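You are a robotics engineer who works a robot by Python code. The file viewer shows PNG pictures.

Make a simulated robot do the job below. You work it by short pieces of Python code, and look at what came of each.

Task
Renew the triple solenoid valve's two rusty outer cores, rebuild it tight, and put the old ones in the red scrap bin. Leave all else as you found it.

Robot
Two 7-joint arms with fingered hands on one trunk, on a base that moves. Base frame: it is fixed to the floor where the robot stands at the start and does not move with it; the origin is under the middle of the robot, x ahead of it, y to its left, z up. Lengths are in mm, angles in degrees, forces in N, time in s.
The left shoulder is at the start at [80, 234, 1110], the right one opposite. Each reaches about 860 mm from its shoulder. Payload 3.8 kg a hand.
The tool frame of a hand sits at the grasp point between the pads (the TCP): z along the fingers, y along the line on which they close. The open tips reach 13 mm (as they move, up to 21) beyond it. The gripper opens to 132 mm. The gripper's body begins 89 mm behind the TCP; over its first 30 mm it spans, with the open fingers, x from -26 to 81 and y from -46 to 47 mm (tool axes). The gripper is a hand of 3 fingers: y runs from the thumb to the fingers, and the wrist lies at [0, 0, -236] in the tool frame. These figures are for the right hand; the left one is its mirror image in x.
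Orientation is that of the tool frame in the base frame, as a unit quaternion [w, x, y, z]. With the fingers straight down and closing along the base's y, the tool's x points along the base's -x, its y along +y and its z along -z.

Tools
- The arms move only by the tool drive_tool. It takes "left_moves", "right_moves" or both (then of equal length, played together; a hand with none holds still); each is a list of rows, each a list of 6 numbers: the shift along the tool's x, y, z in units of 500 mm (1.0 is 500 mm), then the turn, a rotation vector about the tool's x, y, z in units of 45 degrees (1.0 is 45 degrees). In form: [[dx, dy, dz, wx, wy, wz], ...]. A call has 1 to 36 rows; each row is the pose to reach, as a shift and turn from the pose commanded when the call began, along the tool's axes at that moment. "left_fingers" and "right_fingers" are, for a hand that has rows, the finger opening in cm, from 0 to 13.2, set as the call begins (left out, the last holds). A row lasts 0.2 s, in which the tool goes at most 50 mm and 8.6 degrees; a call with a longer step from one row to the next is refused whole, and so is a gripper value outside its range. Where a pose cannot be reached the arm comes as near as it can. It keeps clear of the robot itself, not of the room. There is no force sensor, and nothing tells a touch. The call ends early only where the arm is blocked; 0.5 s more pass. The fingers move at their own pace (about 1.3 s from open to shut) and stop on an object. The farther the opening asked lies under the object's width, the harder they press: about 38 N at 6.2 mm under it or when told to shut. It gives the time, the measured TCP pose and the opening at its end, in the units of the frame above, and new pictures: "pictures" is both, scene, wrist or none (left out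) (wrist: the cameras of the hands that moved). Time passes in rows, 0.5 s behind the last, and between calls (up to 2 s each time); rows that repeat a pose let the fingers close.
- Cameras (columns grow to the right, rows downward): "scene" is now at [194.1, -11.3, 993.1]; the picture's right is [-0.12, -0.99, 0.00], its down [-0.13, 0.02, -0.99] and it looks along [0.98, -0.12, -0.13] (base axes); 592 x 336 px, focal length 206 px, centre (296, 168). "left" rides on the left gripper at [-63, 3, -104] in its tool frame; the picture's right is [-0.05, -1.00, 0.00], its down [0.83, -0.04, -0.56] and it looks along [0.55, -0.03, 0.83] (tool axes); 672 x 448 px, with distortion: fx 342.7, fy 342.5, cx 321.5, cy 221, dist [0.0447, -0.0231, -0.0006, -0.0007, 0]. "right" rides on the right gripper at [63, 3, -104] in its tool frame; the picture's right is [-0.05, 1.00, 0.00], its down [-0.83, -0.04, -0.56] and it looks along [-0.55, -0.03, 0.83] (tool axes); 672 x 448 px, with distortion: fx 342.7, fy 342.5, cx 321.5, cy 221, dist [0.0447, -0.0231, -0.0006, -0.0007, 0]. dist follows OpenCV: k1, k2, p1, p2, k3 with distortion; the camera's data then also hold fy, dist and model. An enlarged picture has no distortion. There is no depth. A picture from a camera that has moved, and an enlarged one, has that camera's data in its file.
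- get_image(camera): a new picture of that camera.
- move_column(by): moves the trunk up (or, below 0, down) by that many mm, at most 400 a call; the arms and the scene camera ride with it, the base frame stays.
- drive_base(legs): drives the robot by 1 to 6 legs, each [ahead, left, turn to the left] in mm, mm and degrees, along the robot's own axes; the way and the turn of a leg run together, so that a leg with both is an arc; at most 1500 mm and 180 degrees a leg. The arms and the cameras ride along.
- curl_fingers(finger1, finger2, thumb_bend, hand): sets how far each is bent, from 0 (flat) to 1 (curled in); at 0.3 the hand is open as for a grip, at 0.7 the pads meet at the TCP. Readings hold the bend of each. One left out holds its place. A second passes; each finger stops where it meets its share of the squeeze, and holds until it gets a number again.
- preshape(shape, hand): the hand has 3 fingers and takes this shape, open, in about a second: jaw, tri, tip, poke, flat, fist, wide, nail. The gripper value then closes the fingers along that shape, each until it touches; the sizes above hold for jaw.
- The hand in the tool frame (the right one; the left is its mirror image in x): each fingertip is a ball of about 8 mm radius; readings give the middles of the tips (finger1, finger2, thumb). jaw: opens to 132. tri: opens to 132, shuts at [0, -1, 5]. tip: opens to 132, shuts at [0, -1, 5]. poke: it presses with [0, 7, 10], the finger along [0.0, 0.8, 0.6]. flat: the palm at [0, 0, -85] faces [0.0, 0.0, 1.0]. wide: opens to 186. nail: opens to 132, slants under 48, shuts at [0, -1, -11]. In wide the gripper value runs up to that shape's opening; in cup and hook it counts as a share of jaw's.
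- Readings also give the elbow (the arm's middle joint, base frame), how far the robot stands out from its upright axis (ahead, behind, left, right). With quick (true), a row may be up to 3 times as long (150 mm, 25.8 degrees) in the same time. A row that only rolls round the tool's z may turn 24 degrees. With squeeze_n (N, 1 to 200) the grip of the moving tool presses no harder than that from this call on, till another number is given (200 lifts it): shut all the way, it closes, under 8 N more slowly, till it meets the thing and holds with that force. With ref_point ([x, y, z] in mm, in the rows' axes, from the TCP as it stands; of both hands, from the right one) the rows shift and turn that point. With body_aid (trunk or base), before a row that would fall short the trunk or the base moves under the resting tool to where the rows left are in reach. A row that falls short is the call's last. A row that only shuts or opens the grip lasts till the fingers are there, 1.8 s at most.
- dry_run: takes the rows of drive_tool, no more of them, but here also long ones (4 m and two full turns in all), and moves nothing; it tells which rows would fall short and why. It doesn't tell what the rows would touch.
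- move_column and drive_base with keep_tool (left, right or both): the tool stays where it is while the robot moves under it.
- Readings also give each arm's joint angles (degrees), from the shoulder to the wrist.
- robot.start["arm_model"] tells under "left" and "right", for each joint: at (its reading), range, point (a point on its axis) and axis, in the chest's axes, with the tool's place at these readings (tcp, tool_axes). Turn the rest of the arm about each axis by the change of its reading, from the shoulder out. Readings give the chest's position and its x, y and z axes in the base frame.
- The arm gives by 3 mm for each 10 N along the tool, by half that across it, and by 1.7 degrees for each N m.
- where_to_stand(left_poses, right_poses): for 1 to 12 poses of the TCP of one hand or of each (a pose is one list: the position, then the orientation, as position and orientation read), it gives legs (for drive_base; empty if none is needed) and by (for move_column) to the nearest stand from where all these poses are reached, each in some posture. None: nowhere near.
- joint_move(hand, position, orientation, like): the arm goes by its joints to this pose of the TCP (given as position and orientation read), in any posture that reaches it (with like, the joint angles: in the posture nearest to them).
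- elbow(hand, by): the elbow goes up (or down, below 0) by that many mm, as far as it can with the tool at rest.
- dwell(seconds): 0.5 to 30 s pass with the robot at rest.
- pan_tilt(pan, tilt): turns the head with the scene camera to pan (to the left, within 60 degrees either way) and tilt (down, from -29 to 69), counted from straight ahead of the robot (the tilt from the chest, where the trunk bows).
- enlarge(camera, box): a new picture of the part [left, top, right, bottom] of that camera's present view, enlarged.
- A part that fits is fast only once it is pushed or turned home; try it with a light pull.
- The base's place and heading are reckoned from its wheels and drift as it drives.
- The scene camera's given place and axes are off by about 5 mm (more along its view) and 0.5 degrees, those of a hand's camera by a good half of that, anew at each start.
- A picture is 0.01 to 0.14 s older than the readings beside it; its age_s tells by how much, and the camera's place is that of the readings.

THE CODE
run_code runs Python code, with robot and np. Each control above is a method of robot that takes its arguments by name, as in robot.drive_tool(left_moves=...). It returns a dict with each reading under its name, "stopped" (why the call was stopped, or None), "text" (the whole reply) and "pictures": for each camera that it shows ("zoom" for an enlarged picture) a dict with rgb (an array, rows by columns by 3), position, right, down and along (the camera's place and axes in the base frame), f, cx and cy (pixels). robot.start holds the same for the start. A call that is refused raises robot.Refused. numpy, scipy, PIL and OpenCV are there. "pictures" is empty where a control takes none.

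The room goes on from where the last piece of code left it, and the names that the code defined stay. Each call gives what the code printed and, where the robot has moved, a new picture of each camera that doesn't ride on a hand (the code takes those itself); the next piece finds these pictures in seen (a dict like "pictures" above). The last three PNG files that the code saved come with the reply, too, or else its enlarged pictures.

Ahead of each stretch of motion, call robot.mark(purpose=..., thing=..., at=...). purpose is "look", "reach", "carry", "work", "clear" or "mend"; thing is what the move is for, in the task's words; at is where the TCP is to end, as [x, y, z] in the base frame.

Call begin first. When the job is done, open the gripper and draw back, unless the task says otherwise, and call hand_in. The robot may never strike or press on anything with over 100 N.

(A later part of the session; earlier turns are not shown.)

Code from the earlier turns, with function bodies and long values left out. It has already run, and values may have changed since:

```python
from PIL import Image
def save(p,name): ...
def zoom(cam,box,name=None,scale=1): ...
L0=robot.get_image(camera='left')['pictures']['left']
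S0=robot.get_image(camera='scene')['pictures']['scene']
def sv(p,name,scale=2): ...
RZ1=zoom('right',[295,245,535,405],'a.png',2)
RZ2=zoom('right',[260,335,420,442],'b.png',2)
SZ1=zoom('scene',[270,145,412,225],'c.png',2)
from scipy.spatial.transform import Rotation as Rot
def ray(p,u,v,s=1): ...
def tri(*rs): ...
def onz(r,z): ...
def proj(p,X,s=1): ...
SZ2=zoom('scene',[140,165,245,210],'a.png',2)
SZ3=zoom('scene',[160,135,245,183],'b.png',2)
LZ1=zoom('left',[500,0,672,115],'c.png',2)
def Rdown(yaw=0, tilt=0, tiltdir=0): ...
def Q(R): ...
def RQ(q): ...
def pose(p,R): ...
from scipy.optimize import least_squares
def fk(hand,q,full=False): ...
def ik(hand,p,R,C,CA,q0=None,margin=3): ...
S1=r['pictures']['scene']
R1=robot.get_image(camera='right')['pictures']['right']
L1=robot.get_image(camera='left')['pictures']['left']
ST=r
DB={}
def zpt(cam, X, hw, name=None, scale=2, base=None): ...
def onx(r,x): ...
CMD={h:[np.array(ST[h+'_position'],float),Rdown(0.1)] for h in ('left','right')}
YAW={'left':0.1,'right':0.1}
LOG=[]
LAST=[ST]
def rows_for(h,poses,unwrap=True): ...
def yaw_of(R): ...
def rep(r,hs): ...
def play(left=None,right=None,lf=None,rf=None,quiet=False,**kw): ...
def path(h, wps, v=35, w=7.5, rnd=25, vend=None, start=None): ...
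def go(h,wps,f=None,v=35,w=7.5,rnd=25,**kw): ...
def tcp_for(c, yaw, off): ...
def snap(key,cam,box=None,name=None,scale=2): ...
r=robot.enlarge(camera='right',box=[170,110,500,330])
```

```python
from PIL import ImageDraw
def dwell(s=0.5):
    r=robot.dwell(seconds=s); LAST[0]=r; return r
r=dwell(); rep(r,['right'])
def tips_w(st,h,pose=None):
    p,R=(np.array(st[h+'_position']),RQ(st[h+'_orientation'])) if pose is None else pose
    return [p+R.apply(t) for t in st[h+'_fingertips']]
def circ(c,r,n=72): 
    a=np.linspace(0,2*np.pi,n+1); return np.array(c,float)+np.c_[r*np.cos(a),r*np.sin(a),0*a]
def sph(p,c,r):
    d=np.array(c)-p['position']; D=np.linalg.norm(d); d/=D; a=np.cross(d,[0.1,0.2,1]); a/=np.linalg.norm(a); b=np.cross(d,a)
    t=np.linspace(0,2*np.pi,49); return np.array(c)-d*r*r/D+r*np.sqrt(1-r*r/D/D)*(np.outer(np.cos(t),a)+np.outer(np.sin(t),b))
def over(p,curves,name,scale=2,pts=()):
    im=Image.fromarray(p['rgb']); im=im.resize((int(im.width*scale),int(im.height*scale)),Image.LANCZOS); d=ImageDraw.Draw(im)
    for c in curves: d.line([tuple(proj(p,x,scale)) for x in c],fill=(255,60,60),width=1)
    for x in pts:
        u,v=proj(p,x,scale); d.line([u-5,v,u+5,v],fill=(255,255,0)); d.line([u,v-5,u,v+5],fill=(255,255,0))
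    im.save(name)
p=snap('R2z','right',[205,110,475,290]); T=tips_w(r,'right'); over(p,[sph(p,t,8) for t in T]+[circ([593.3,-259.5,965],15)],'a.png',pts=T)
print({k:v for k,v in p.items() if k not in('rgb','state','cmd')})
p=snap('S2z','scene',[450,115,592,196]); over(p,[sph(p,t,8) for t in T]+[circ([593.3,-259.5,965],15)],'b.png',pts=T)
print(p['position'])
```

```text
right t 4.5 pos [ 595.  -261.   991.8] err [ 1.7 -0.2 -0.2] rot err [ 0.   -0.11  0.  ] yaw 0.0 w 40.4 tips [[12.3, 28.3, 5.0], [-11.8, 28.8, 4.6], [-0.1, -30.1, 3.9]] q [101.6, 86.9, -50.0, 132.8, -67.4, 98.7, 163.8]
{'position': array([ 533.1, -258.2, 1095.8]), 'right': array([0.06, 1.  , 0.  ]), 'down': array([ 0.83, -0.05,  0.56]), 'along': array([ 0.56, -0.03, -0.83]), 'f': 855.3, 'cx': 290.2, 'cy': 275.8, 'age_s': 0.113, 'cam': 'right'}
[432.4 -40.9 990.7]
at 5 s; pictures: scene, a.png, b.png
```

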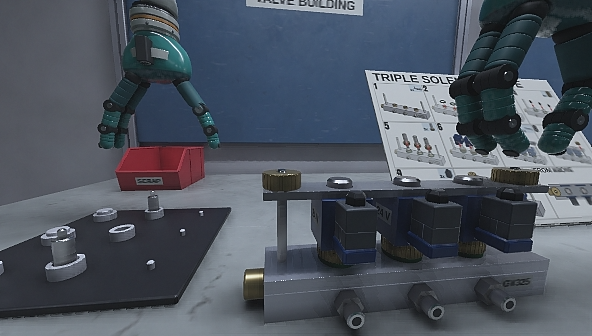

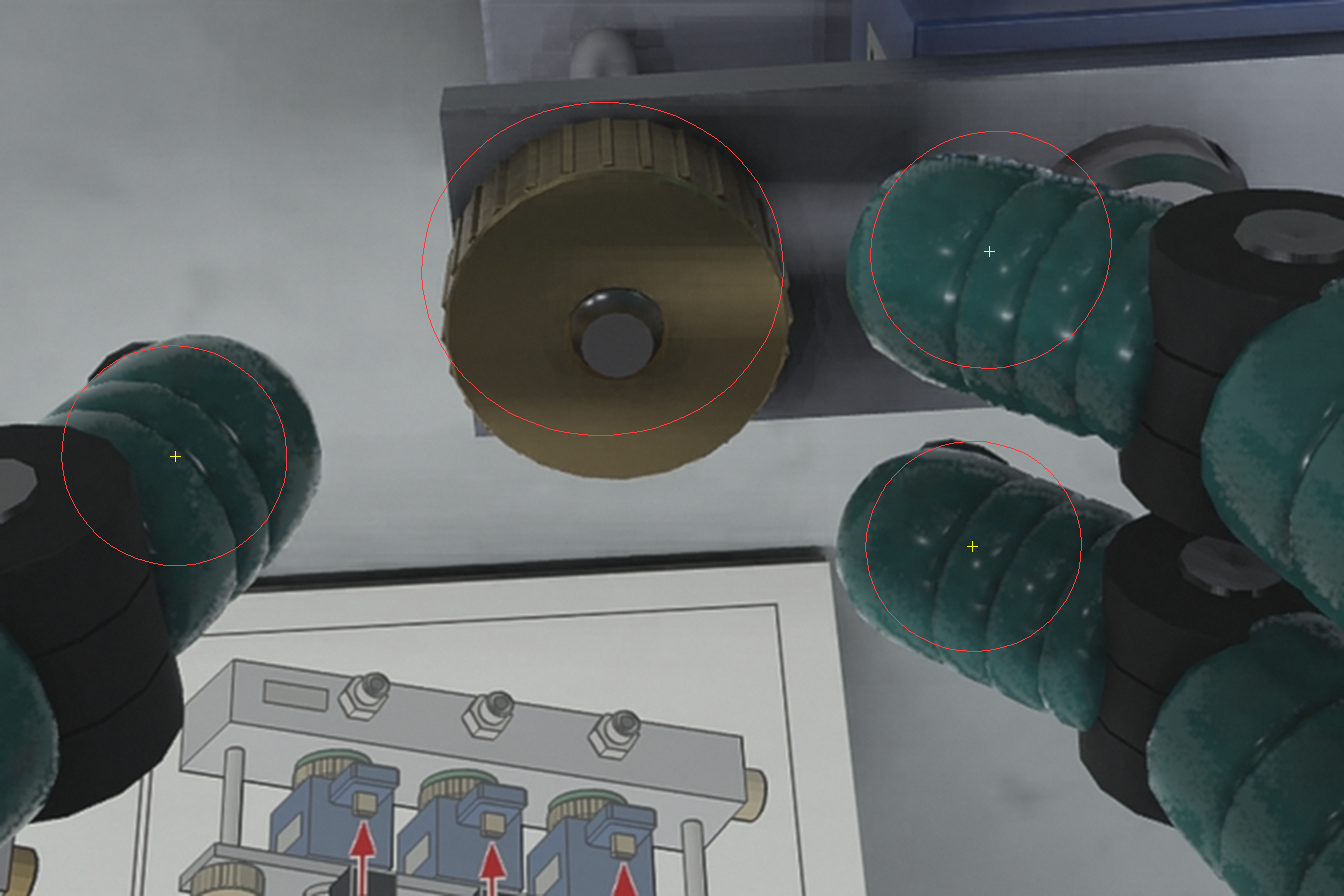

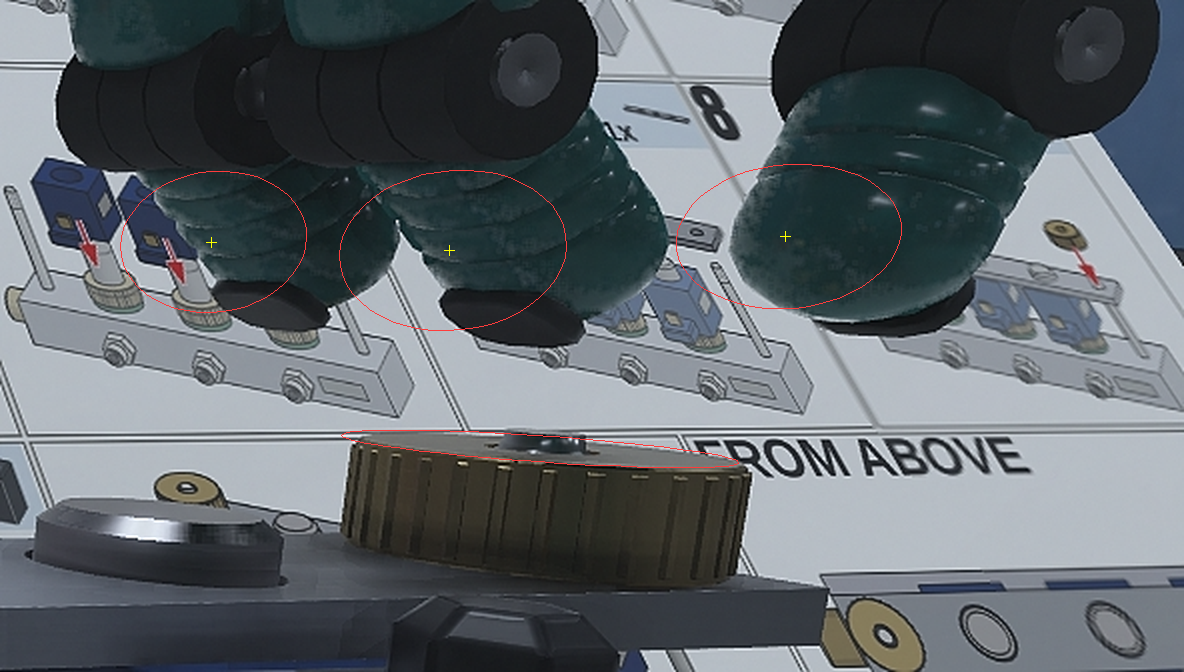

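```python
snap('R2y','right',[140,110,620,430],'a.png')
snap('S2y','scene',[440,70,592,156],'b.png')
snap('S2x','scene',[100,85,240,165],'c.png')
DB.update(RZ1=RZ1,RZ2=RZ2,SZ1=SZ1,SZ2=SZ2,SZ3=SZ3,R1=R1,S1=S1,L1=L1,L0=L0,S0=S0,LZ1=LZ1)
```

```text
at 5 s; pictures: a.png, b.png, c.png
```

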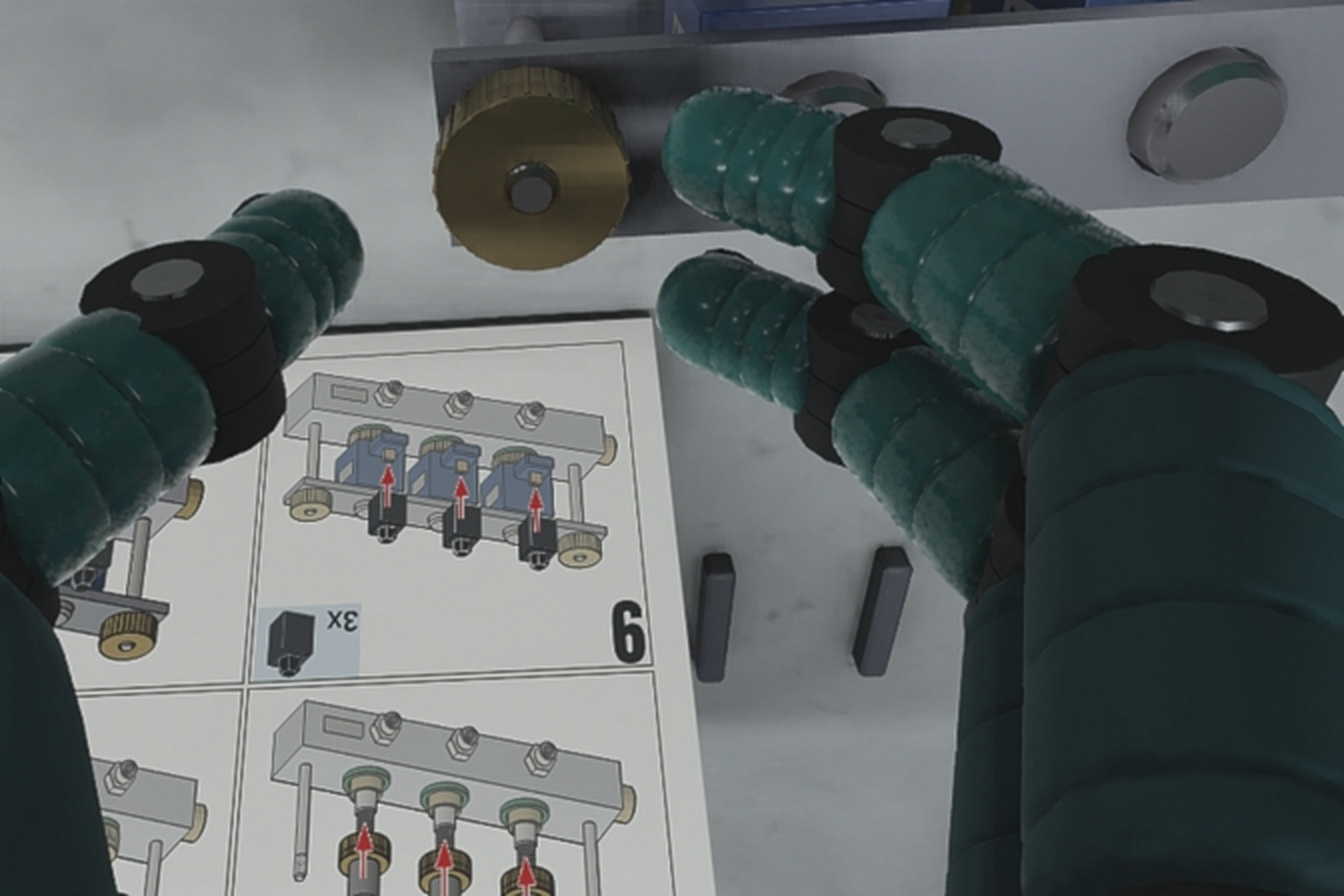

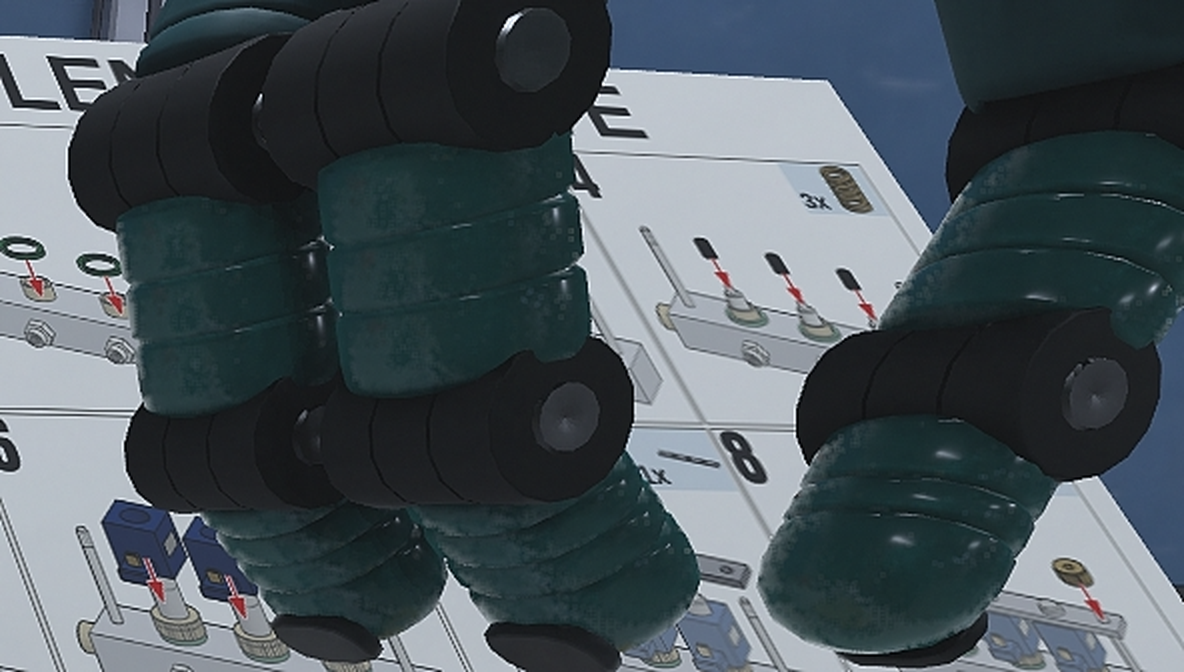

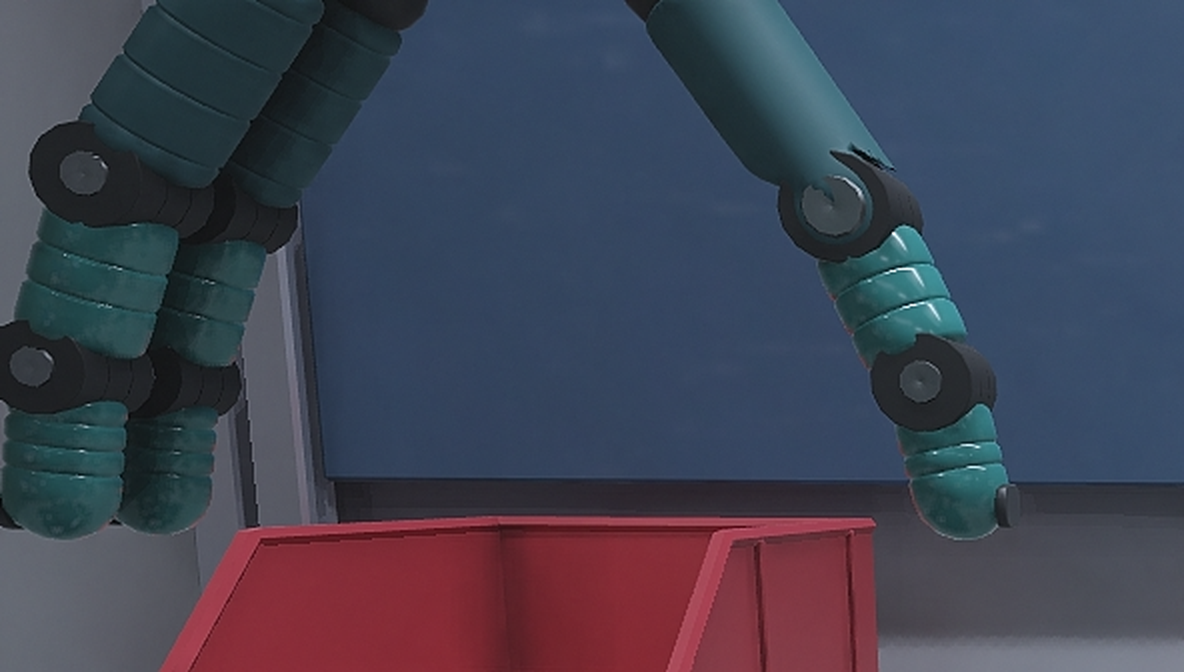

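```python
from scipy.sparse import lil_matrix
# view -> (group, cam); one group = one resting pose
GR={'RZ1':('r0','right'),'RZ2':('r0','right'),'SZ1':('s0','scene'),'SZ2':('s0','scene'),'SZ3':('s0','scene'),'S0':('s0','scene'),'L0':('l0','left'),'LZ1':('l0','left'),
 'R1':('r1','right'),'R1a':('r1','right'),'S1':('s1','scene'),'S1a':('s1','scene'),'S1b':('s1','scene'),'S1c':('s1','scene'),'L1':('l1','left'),'L1a':('l1','left'),'L1b':('l1','left'),
 'R2':('r2','right'),'R2z':('r2','right'),'R2y':('r2','right'),'S2z':('s2','scene'),'S2y':('s2','scene'),'S2x':('s2','scene')}
OBS={
'studR':dict(RZ1=(156,683),RZ2=(526,273),SZ1=(1032,76),R1a=(325,505),S1b=(752,159),R2z=(617,344),S2z=(545,432)),
'tubeR':dict(RZ1=(424,632),RZ2=(929,193),SZ1=(853,108),R1a=(992,424),S1b=(252,263),S2z=(158,511)),
'tubeM':dict(RZ1=(766,618),SZ1=(622,107),R1=(1085,196),S1=(814,362),R2y=(1224,123)),
'tubeL':dict(RZ1=(1112,604),SZ1=(383,108),R1=(1297,182),S1a=(835,212)),
'studL':dict(SZ1=(187,76),S1a=(265,122)),
'bFRT':dict(RZ1=(70,560),RZ2=(395,82),SZ1=(1122,139),R1a=(100,221),S1b=(1120,365),R2z=(440,107),S2z=(827,588)),
'bFLT':dict(SZ1=(132,142),S1a=(80,357)),
'nozR':dict(RZ1=(375,108),SZ1=(925,508),S1=(1017,614)),'nozM':dict(RZ1=(673,93),SZ1=(676,517),S1=(873,631)),'nozL':dict(RZ1=(974,78),SZ1=(416,526),S1=(711,650)),
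'bodyFRB':dict(RZ1=(80,151),SZ1=(1116,526)),'bodyFRT':dict(RZ1=(75,263),SZ1=(1124,398),S1=(1099,526)),
'bodyFLB':dict(SZ1=(135,561),S1=(529,652)),
'pin1':dict(SZ2=(1043,439),S1c=(792,511),L1b=(1171,541)),'pin2':dict(SZ2=(1105,352),S1c=(985,313),L1a=(1136,662),L1b=(1248,139)),'pin3':dict(SZ2=(1153,287),S1c=(1098,200),L1a=(1214,254)),
'cup2':dict(SZ2=(766,333),S1c=(619,305),L1a=(714,659),L1b=(686,134)),
'core1':dict(SZ2=(637,258),S1c=(254,316),L1b=(665,717)),'core3':dict(SZ2=(851,147),S1c=(804,76),L1a=(699,320)),
'st3':dict(SZ2=(550,267),S1c=(515,193),L1a=(200,214)),'st2':dict(SZ2=(415,332),S1c=(229,314),L1a=(277,647),L1b=(104,120)),'st1':dict(SZ2=(235,419),L1b=(180,539)),
'cardc':dict(RZ2=(738,712),SZ1=(708,113),R2y=(651,664),R1=(763,548)),
'c1':dict(R2y=(916,131),S2y=(567,416)),'c2':dict(R2y=(1208,297),S2y=(533,49)),'c3':dict(R2y=(167,277),S2y=(1095,395)),
'binFL':dict(SZ3=(245,573),S1c=(613,72)),'binFR':dict(SZ3=(815,568),S1c=(981,65)),
'bar1':dict(RZ2=(896,603),R2y=(710,681)),'bar2':dict(RZ2=(1216,595),R2y=(871,675)),'bar1f':dict(RZ2=(903,428),R2y=(718,571)),'bar2f':dict(RZ2=(1243,418),R2y=(894,566)),
'matFR':dict(LZ1=(328,270),S1=(357,613),S0=(501,417)),
}
STAND0={'r0','s0','l0'}
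def camM(p): 
    M=np.array([p['right'],p['down'],p['along']],float).T; u,s,vt=np.linalg.svd(M); return u@vt
def nrm(p,uv):
    o,d=ray(p,*uv,2); c=camM(p).T@d; return c[:2]/c[2]
CAL={c:np.zeros(6) for c in ('scene','left','right')}; GN={}; SH=np.zeros(3); LM={}
def corr_pose(p,cal,gn,sh=None):
    M=camM(p); o=np.array(p['position'],float)+M@cal[:3]+gn[:3]
    M=Rot.from_rotvec(np.radians(gn[3:])).as_matrix()@M@Rot.from_rotvec(np.radians(cal[3:])).as_matrix()
    if sh is not None:
        Z=Rot.from_euler('z',sh[2],degrees=True).as_matrix(); c=np.array([600,-100,0.]); o=Z@(o-c)+c+[sh[0],sh[1],0]; M=Z@M
    return o,M
EXTRA=[]
def ba(verbose=True):
    global SH
    names=list(OBS); groups=sorted({GR[v][0] for o in OBS.values() for v in o}); cams=list(CAL); gcam={g:c for g,c in GR.values()}
    ob=[(i,v,nrm(DB[v],uv)) for i,n in enumerate(names) for v,uv in OBS[n].items()]
    views=sorted({v for _,v,_ in ob})
    X0=[LM[n] if n in LM else tri(*[ray(DB[v],*uv,2) for v,uv in OBS[n].items()])[0] for n in names]
    x0=np.r_[np.concatenate([CAL[c] for c in cams]),SH,np.concatenate([GN.get(g,np.zeros(6)) for g in groups]),np.concatenate(X0)]
    def un(x): 
        return dict(zip(cams,x[:18].reshape(3,6))),x[18:21],dict(zip(groups,x[21:21+6*len(groups)].reshape(-1,6))),x[21+6*len(groups):].reshape(-1,3)
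    def f(x):
        cal,sh,gn,X=un(x); P={v:corr_pose(DB[v],cal[GR[v][1]],gn[GR[v][0]],sh if GR[v][0] in STAND0 else None) for v in views}; res=[]
        for i,v,n in ob:
            o,M=P[v]; c=M.T@(X[i]-o); res+=list((c[:2]/c[2]-n)/np.hypot(0.9/DB[v]['f'],0.12/c[2]))
        res+=list(cal['scene']/[4,4,8,.5,.5,.5])+list(cal['left']/[2,2,3,.3,.3,.3])+list(cal['right']/[2,2,3,.3,.3,.3])+list(sh/[4,4,.4])
        for g in groups: res+=list(gn[g]/([.3,.3,.3,.06,.06,.06] if gcam[g]=='scene' else [.6,.6,.6,.15,.15,.15]))
        L=dict(zip(names,X))
        for e in EXTRA: res+=list(e(L,cal))
        return np.array(res)
    s=least_squares(f,x0,loss='soft_l1',f_scale=2,x_scale='jac'); cal,SH,gn,X=un(s.x); CAL.update(cal); GN.update(gn); LM.update(dict(zip(names,X)))
    if verbose:
        print('cost',s.cost,len(s.fun)-len(s.x)); 
        for c in cams: print(c,CAL[c])
        print('shift',SH)
        for k,(i,v,n) in enumerate(ob):
            if np.abs(s.fun[2*k:2*k+2]).max()>2.5: print('  out',names[i],v,s.fun[2*k:2*k+2])
    cov=np.linalg.pinv(s.jac.T@s.jac); sd=np.sqrt(np.diag(cov))
    return dict(zip(names,un(sd)[3]))
def geo(L,cal):
    r=[(L['tubeR'][2]-L['tubeM'][2])/.1,(L['tubeL'][2]-L['tubeM'][2])/.1,(L['studL'][2]-L['studR'][2])/.1,(L['pin1'][2]-L['pin3'][2])/.1,(L['pin2'][2]-L['pin3'][2])/.1,(L['st1'][2]-L['st3'][2])/.1,(L['st2'][2]-L['st3'][2])/.1,(L['core1'][2]-L['core3'][2])/.15,
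       (L['bodyFRB'][2]-L['bodyFLB'][2])/.3,(L['bodyFRB'][2]-L['matFR'][2])/.5,(L['bodyFRB'][2]-L['binFL'][2])/1,(L['bodyFRB'][2]-L['binFR'][2])/1,(L['bFLT'][2]-L['bFRT'][2])/.2]
    r+=list((L['tubeR']+L['tubeL']-2*L['tubeM'])[:2]/.2)+list((L['studR']+L['studL']-2*L['tubeM'])[:2]/.2)
    a=L['studL']-L['studR']; b=L['tubeL']-L['tubeR']; r.append((a[0]/a[1]-b[0]/b[1])*116/.2)
    return r
EXTRA.append(geo)
sd=ba()
for n in LM: print(n,LM[n],sd[n])
print(GN)
```

```text
cost 25.309771609719316 125
scene [-0.25  0.42  9.55  0.2   0.16 -0.44]
left [ 0.25  0.99  0.94  0.05  0.03 -0.06]
right [ 0.31  0.41  0.64 -0.45  0.25  0.28]
shift [2.61 2.64 0.11]
studR [ 598.42 -257.32  967.83] [1.93 1.76 1.86]
tubeR [ 597.94 -211.31  959.95] [1.89 1.64 1.87]
tubeM [ 597.54 -153.55  959.96] [1.86 1.53 1.87]
tubeL [597.13 -95.77 959.96] [1.86 1.51 1.87]
studL [596.73 -49.78 967.83] [1.89 1.54 1.86]
bFRT [ 582.7  -271.22  953.88] [1.96 1.81 1.88]
bFLT [580.92 -36.08 953.89] [2.2  1.56 1.89]
nozR [ 556.34 -211.8   873.43] [1.99 1.7  2.11]
nozM [ 555.81 -153.86  873.32] [1.95 1.59 2.11]
nozL [555.58 -95.67 873.03] [1.95 1.56 2.12]
bodyFRB [ 574.55 -271.24  861.5 ] [2.05 1.89 2.11]
bodyFRT [ 574.92 -271.31  892.77] [2.03 1.87 2.06]
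bodyFLB [573.13 -36.26 861.41] [2.02 1.59 2.13]
pin1 [636.94  71.57 875.53] [1.85 1.78 2.07]
pin2 [707.1   71.31 875.56] [1.83 1.75 2.06]
pin3 [776.98  70.96 875.54] [1.93 1.77 2.06]
cup2 [707.47 141.28 880.73] [1.89 1.95 2.06]
core1 [637.1  141.44 910.66] [1.9  1.96 1.98]
core3 [777.29 140.94 910.67] [1.96 1.95 1.98]
st3 [777.41 210.75 882.39] [2.08 2.27 2.06]
st2 [707.08 211.08 882.38] [1.99 2.25 2.06]
st1 [637.   211.22 882.4 ] [2.04 2.26 2.06]
cardc [ 739.16 -233.79  947.52] [2.35 1.79 2.01]
c1 [ 575.45 -218.39 1003.48] [1.9  1.65 1.81]
c2 [ 574.91 -208.73 1035.88] [1.89 1.62 1.79]
c3 [ 585.6  -296.2  1007.81] [1.99 1.92 1.82]
binFL [995.69 333.06 861.49] [4.79 3.69 2.22]
binFR [993.56 187.87 861.58] [5.4  2.87 2.24]
bar1 [ 855.38 -199.63  872.55] [6.61 2.04 3.96]
bar2 [ 854.85 -139.82  873.35] [5.62 2.18 3.49]
bar1f [ 792.14 -200.21  874.87] [4.42 1.89 3.17]
bar2f [ 796.7  -139.88  872.53] [4.21 1.96 3.06]
matFR [598.09  31.47 861.56] [1.96 1.73 2.12]
{'l0': array([ 0.1 , -0.04,  0.02, -0.01, -0.02,  0.01]), 'l1': array([-0.19,  0.01, -0.  ,  0.02,  0.01,  0.  ]), 'r0': array([ 0.35,  0.4 ,  0.34, -0.01,  0.01, -0.11]), 'r1': array([ 0.22, -0.45,  0.46,  0.01, -0.12,  0.06]), 'r2': array([-0.56,  0.07, -0.97,  0.09,  0.01,  0.03]), 's0': array([-0.1 , -0.07, -0.02, -0.02, -0.02,  0.01]), 's1': array([ 0.17,  0.03, -0.06,  0.01,  0.02,  0.01]), 's2': array([-0.06,  0.04,  0.08, -0.  , -0.01, -0.02])}
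at 5 s; pictures: none, as the robot has not moved
```

```python
def cp(key):
    p=dict(DB[key]); g,cam=GR.get(key,(None,p.get('cam')))
    o,M=corr_pose(p,CAL[cam],GN.get(g,np.zeros(6)),SH if g in STAND0 else None)
    p.update(position=o,right=M[:,0],down=M[:,1],along=M[:,2]); return p
def cray(key,u,v): return ray(cp(key),u,v,2)
for n,k,uv,x in [('nail1','S2z',(545,346),584.5),('nail2','S2z',(295,331),608.5),('nailT','S2z',(880,336),596.5),('nuttop','S1a',(265,178),582.3),('nutbot','S1a',(265,345),582.3),('nl','S1a',(74,230),596.7),('nr','S1a',(457,230),596.7),('sl','S1a',(218,550),596.7),('sr','S1a',(316,550),596.7),('thr','S1a',(265,467),593),('FLB','S1a',(80,439),581)]: print(n,onx(cray(k,*uv),x))
print('f2cap',tri(cray('R2z',1228,565),cray('S2y',312,436)))
p=cp('R2z'); T=tips_w(LAST[0],'right'); c=LM['studR']
over(p,[sph(p,t,8) for t in T]+[circ([c[0],c[1],965.9],14),circ([c[0],c[1],953.9],14)],'a.png',pts=T)
p=cp('S2z'); over(p,[sph(p,t,8) for t in T]+[circ([c[0],c[1],965.9],14),circ([c[0],c[1],953.9],14)],'b.png',pts=T)
```

```text
nail1 [ 584.5  -236.81  978.13]
nail2 [ 608.5  -237.21  978.  ]
nailT [ 596.5  -294.94  978.25]
nuttop [582.3  -49.03 966.08]
nutbot [582.3  -49.02 954.05]
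nl [596.7  -35.13 959.64]
nr [596.7  -64.86 959.13]
sl [596.7  -46.04 933.67]
sr [596.7  -53.81 933.39]
thr [593.   -49.57 941.57]
FLB [581.   -36.01 947.96]
f2cap (array([ 599.15, -218.29, 1003.17]), [0.16, 0.16])
at 5 s; pictures: a.png, b.png
```

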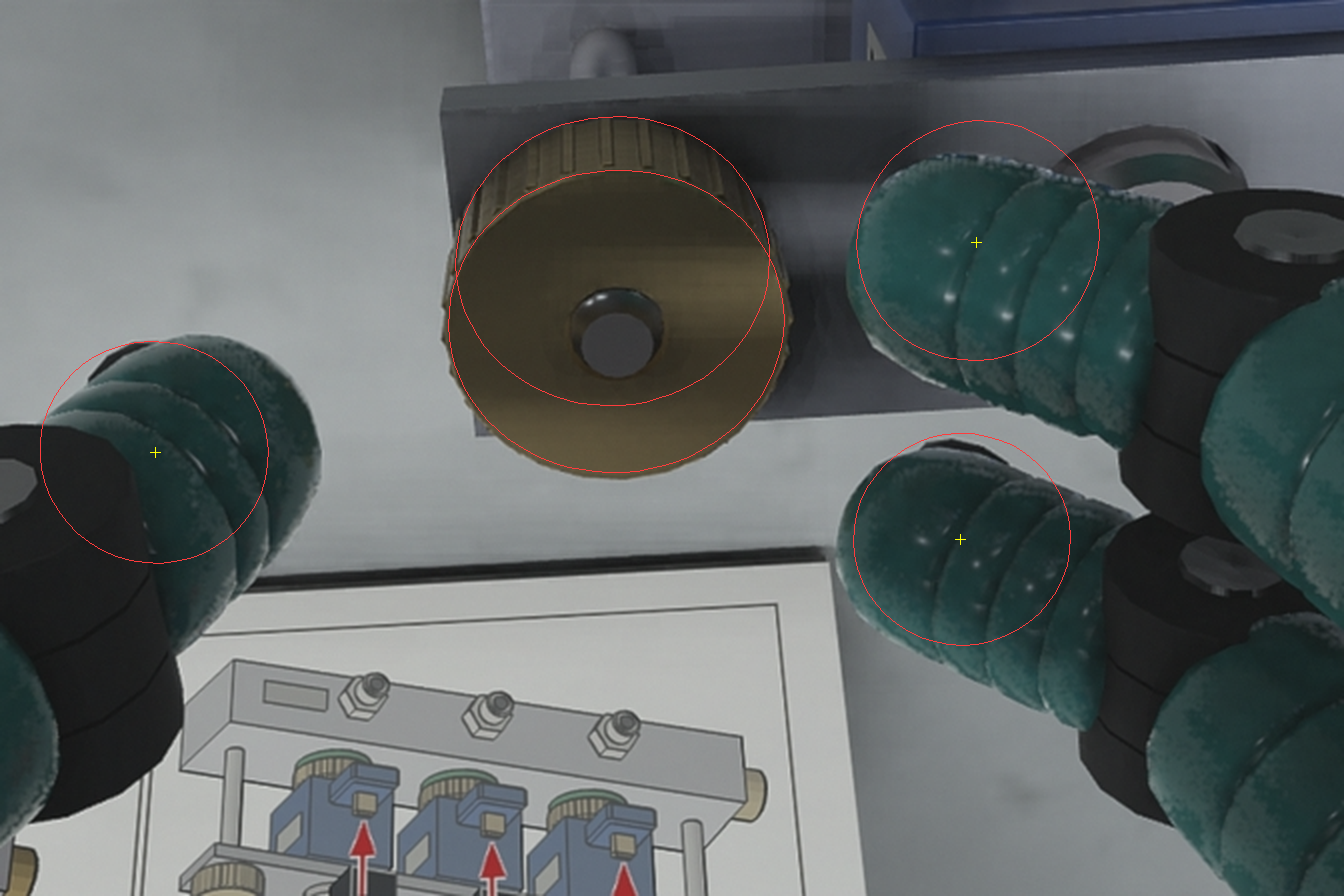

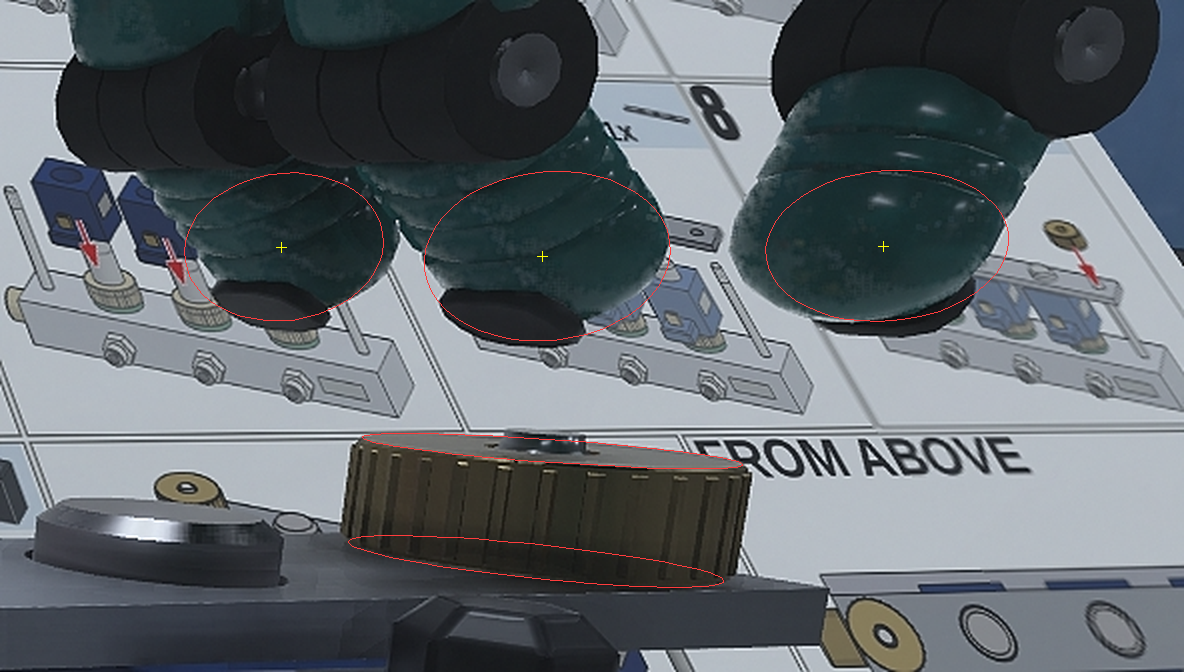

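```python
OFF={'right':np.array([-3.4,-1.3,0.]),'left':np.array([-1.0,0.,0.])}
def grip(h,f,n=1,**kw):
    return play(**{h:[tuple(CMD[h])]*n,h[0]+'f':f},**kw)
c=LM['studR']+OFF['right']; 
go('right',[(tcp_for([c[0],c[1],968.6],0,1.3),0)],v=14)
robot.mark(purpose='work',thing='right thumb nut',at=[595,-260,970])
r=grip('right',0)
snap('R3','right',[205,110,475,290],'a.png'); snap('S3','scene',[450,130,592,211],'b.png')
```

```text
right t 5.6 pos [ 596.8 -258.5  969.1] err [1.78 1.42 0.5 ] rot err [ 0.    0.   -0.23] yaw 0.0 w 40.4 tips [[12.3, 28.3, 5.0], [-11.8, 28.8, 4.6], [-0.1, -30.1, 3.9]] q [98.8, 86.6, -51.2, 134.2, -70.7, 96.4, 163.9]
right t 6.9 pos [ 596.5 -258.5  969.1] err [1.48 1.42 0.5 ] rot err [ 0.    0.   -0.11] yaw 0.0 w 19.9 tips [[12.0, 16.4, 5.2], [-11.9, 18.7, 4.8], [0.1, -19.1, 4.8]] q [98.8, 86.6, -51.2, 134.2, -70.7, 96.4, 163.9]
at 7 s; pictures: scene, a.png, b.png
```

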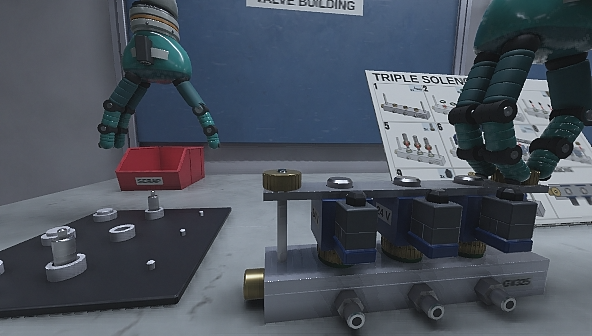

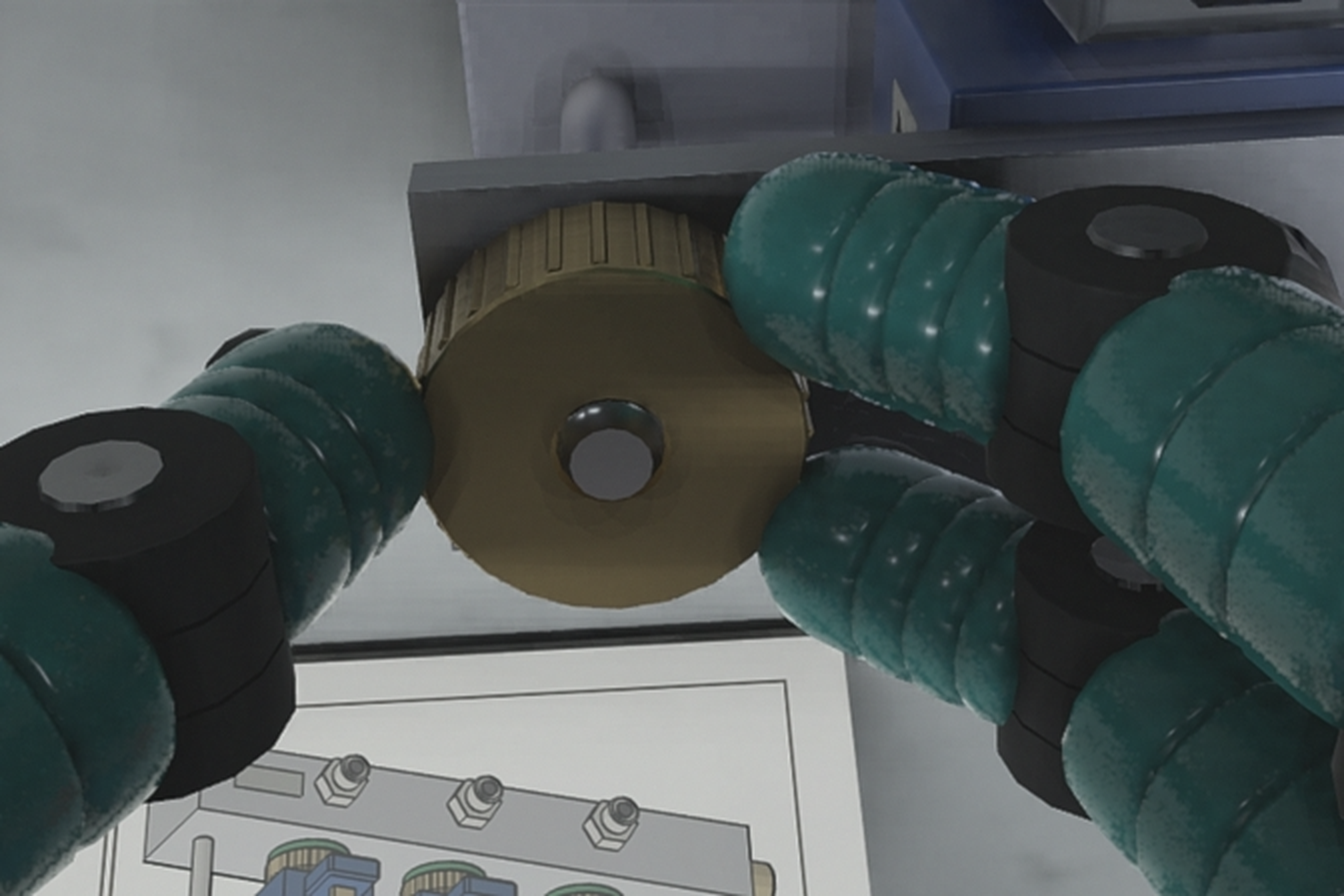

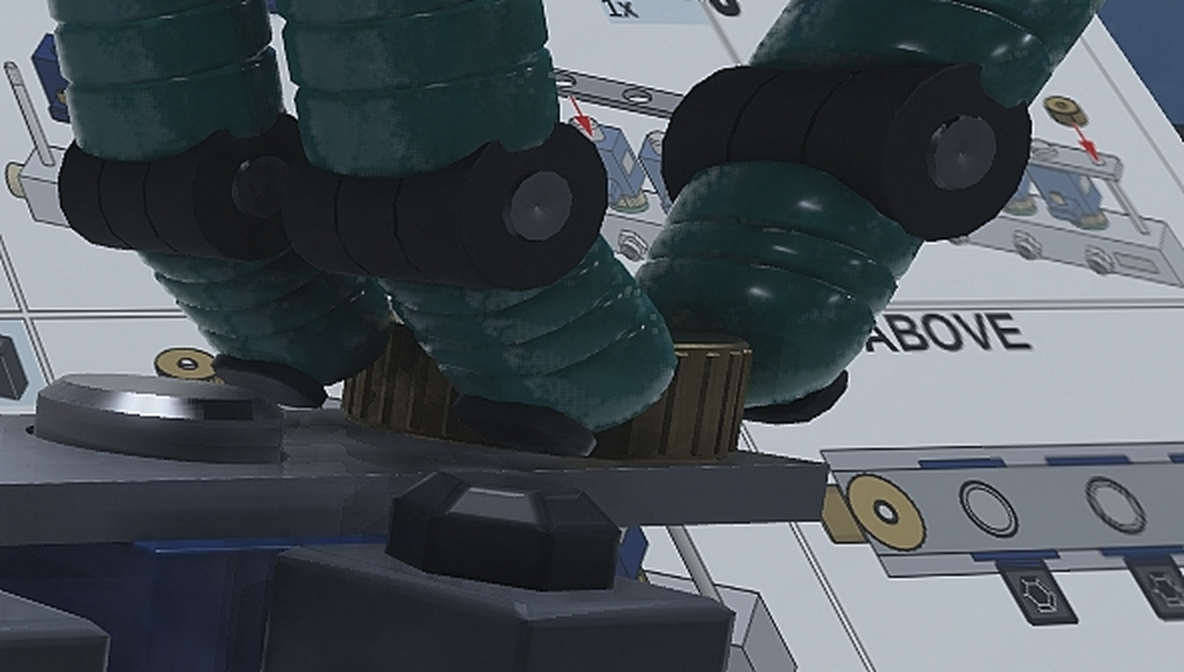

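```python
def center3(t):
    P=np.array(t)[:,:2]; A=2*(P[1:]-P[0]); b=(P[1:]**2).sum(1)-(P[0]**2).sum(); c=np.linalg.solve(A,b); return c,np.linalg.norm(P[0]-c)
def ease(total,step,acc=0.34):
    T=abs(total)/step; n=1
    while True:
        wt=np.minimum(1,np.minimum((np.arange(n)+1)*acc,(n-np.arange(n))*acc))
        if wt.sum()>=T: break
        n+=1
    return np.cumsum(wt)/wt.sum()
def roll(h,ang,off=(0,1.2),dz=0,f=None,step=23,acc=0.34,shift=(0,0),pre=0,**kw):
    p0,R0=CMD[h]; o=np.array([off[0],off[1],0.]); c=p0+R0.apply(o); P=[(p0,R0)]*pre
    for s in ease(ang,step,acc):
        R=Rot.from_euler('z',ang*s,degrees=True)*R0; P.append((c+np.array([shift[0],shift[1],dz])*s-R.apply(o),R))
    return play(**{h:P,h[0]+'f':f},**kw)
def valve_check(key,name=None):
    p=snap(key,'scene',[235,160,375,240],name); return p
snap('S3b','scene',[240,160,560,336])
r=roll('right',40,off=(-1.3,1.1),dz=0.2,step=12)
print(center3(r['right_fingertips']))
snap('R4','right',[205,110,475,290],'a.png'); snap('S4b','scene',[240,160,560,336],'b.png')
a=DB['S3b']['rgb'].astype(float);b=DB['S4b']['rgb'].astype(float)
Image.fromarray(np.clip(128+(a-b)*2,0,255).astype('uint8')).resize((1184,672)).save('c.png')
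```

```text
right t 8.5 pos [ 596.5 -262.1  968.3] err [ 0.47 -1.6  -0.5 ] rot err [-0.14 -0.29 -0.38] yaw 40.0 w 20.4 tips [[12.1, 12.5, 4.2], [-11.9, 18.7, 4.8], [-0.4, -18.1, 2.9]] q [95.5, 85.9, -47.1, 134.1, -71.2, 98.1, 124.5]
(array([-3.65,  1.08]), np.float64(19.454531857586492))
at 9 s; pictures: scene, a.png, b.png, c.png
```

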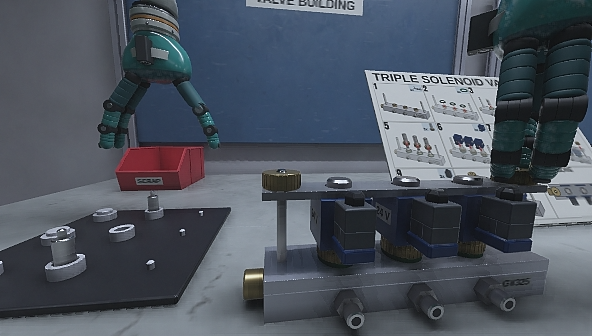

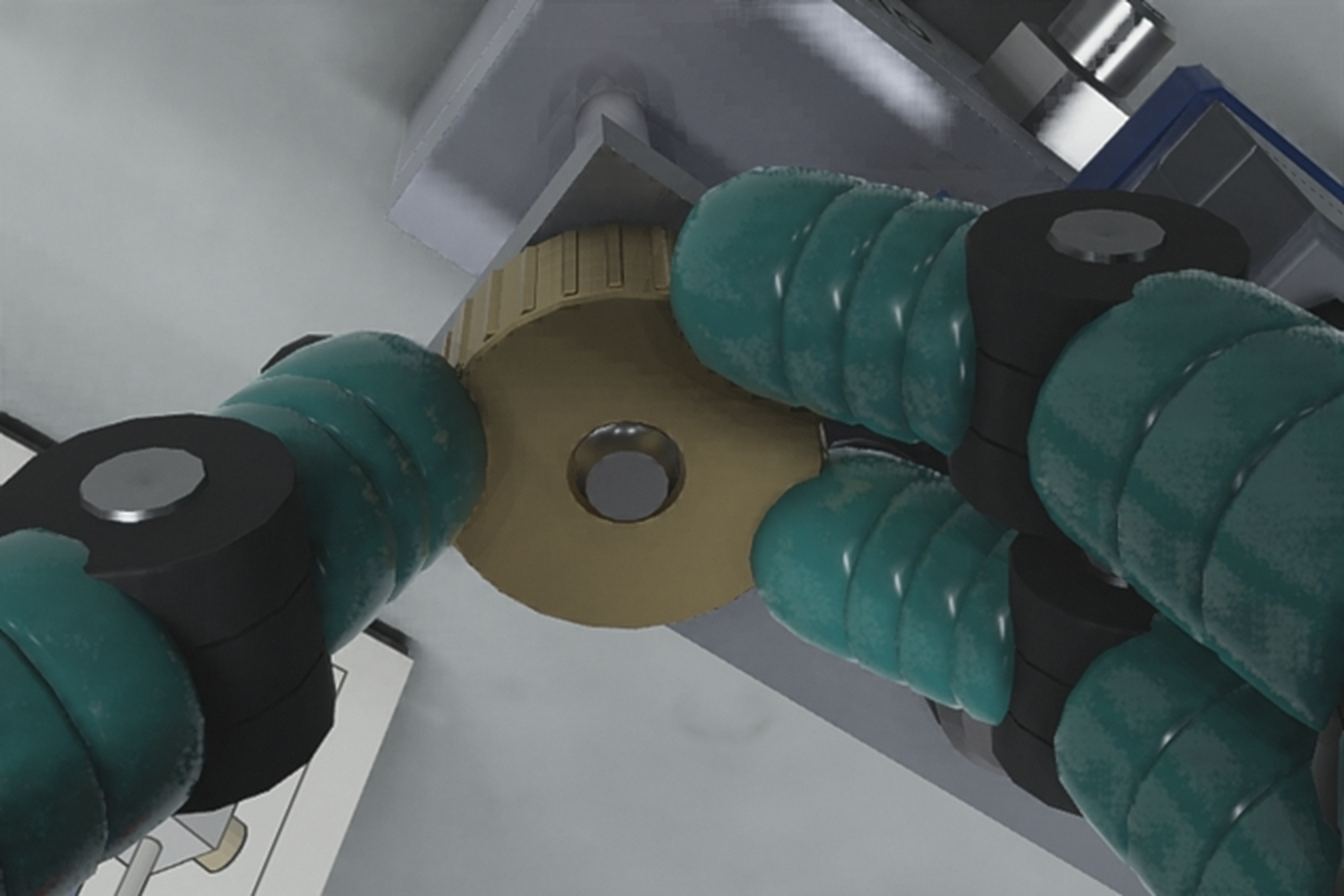

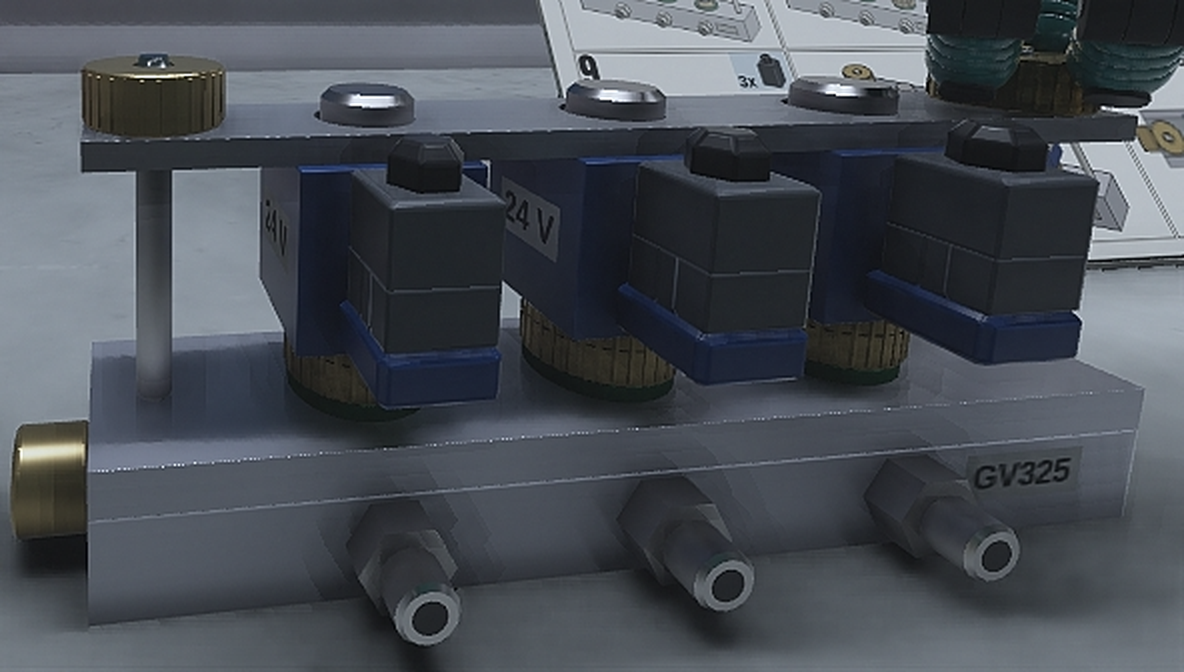

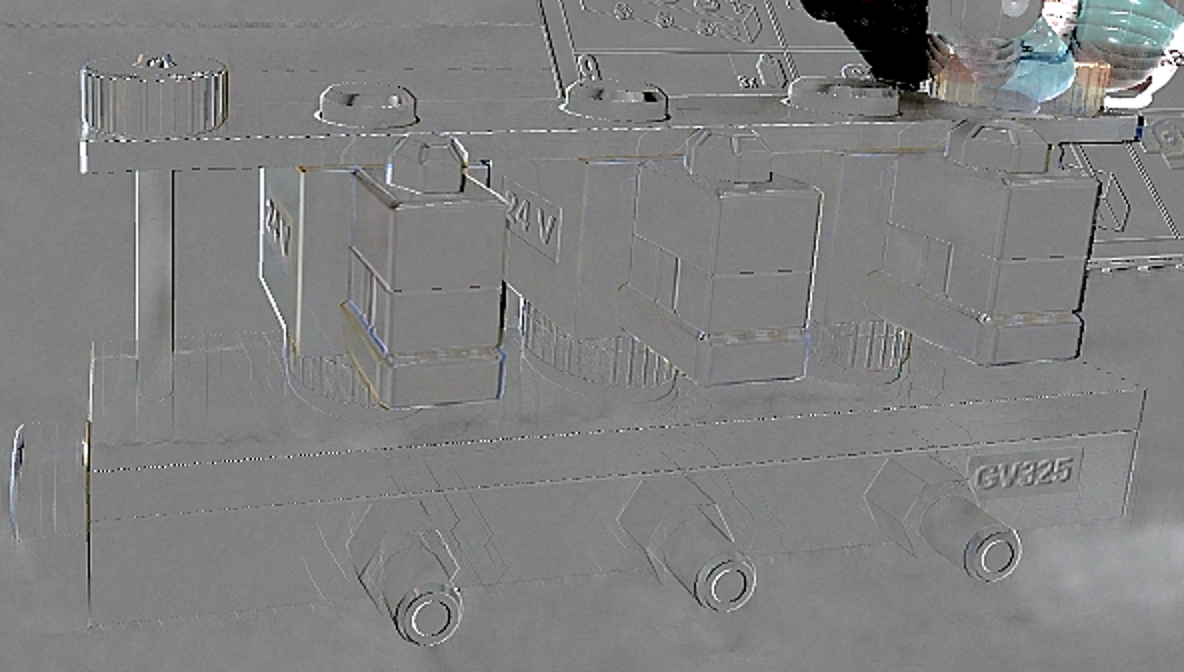

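```python
p=snap('S4','scene',[470,145,570,202],'a.png'); c=LM['studR']
over(cp('S4'),[circ([c[0],c[1],965.9],14.6),circ([c[0],c[1],953.9],14.6)],'b.png')
print(LAST[0]['text'])
```

```text
clock: 8.5
left_position: [789.4, 123.3, 986.3]
left_orientation: [0.001, 0.001, 1.0, 0.0]
left_gripper_width: 131.8
left_shape: jaw
left_bend: [0.3, 0.3, 0.3]
left_fingertips: [[-12.2, 73.7, 5.1], [11.8, 74.3, 4.4], [0.0, -75.4, 3.9]]
left_joint angles: [114.7, 58.2, -68.4, 87.3, -80.4, 99.7, -33.7]
left_elbow: [599.9, 350.5, 1167.4]
right_position: [596.5, -262.1, 968.3]
right_orientation: [0.002, -0.339, 0.941, -0.002]
right_gripper_width: 20.4
right_shape: jaw
right_bend: [0.67, 0.64, 0.64]
right_fingertips: [[12.1, 12.5, 4.2], [-11.9, 18.7, 4.8], [-0.4, -18.1, 2.9]]
right_joint angles: [95.5, 85.9, -47.1, 134.1, -71.2, 98.1, 124.5]
right_elbow: [489.6, -536.4, 1151.6]
right joints allow a turn about the tool's z of: [50.0, -300.0]
trunk travel left (down, up): [-400.0, 82.0]
robot x, y, heading: [239.6, -27.8, 0.2]
stands out: [637.0, 280.0, 449.0, 570.0]
chest position: [272.4, -29.3, 1098.7]
chest axes: [[0.9129, -0.0017, -0.4081], [0.002, 1.0, 0.0003], [0.4081, -0.0011, 0.9129]]
head pan, tilt: [-6.7, 7.6]
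at 9 s; pictures: a.png, b.png
```

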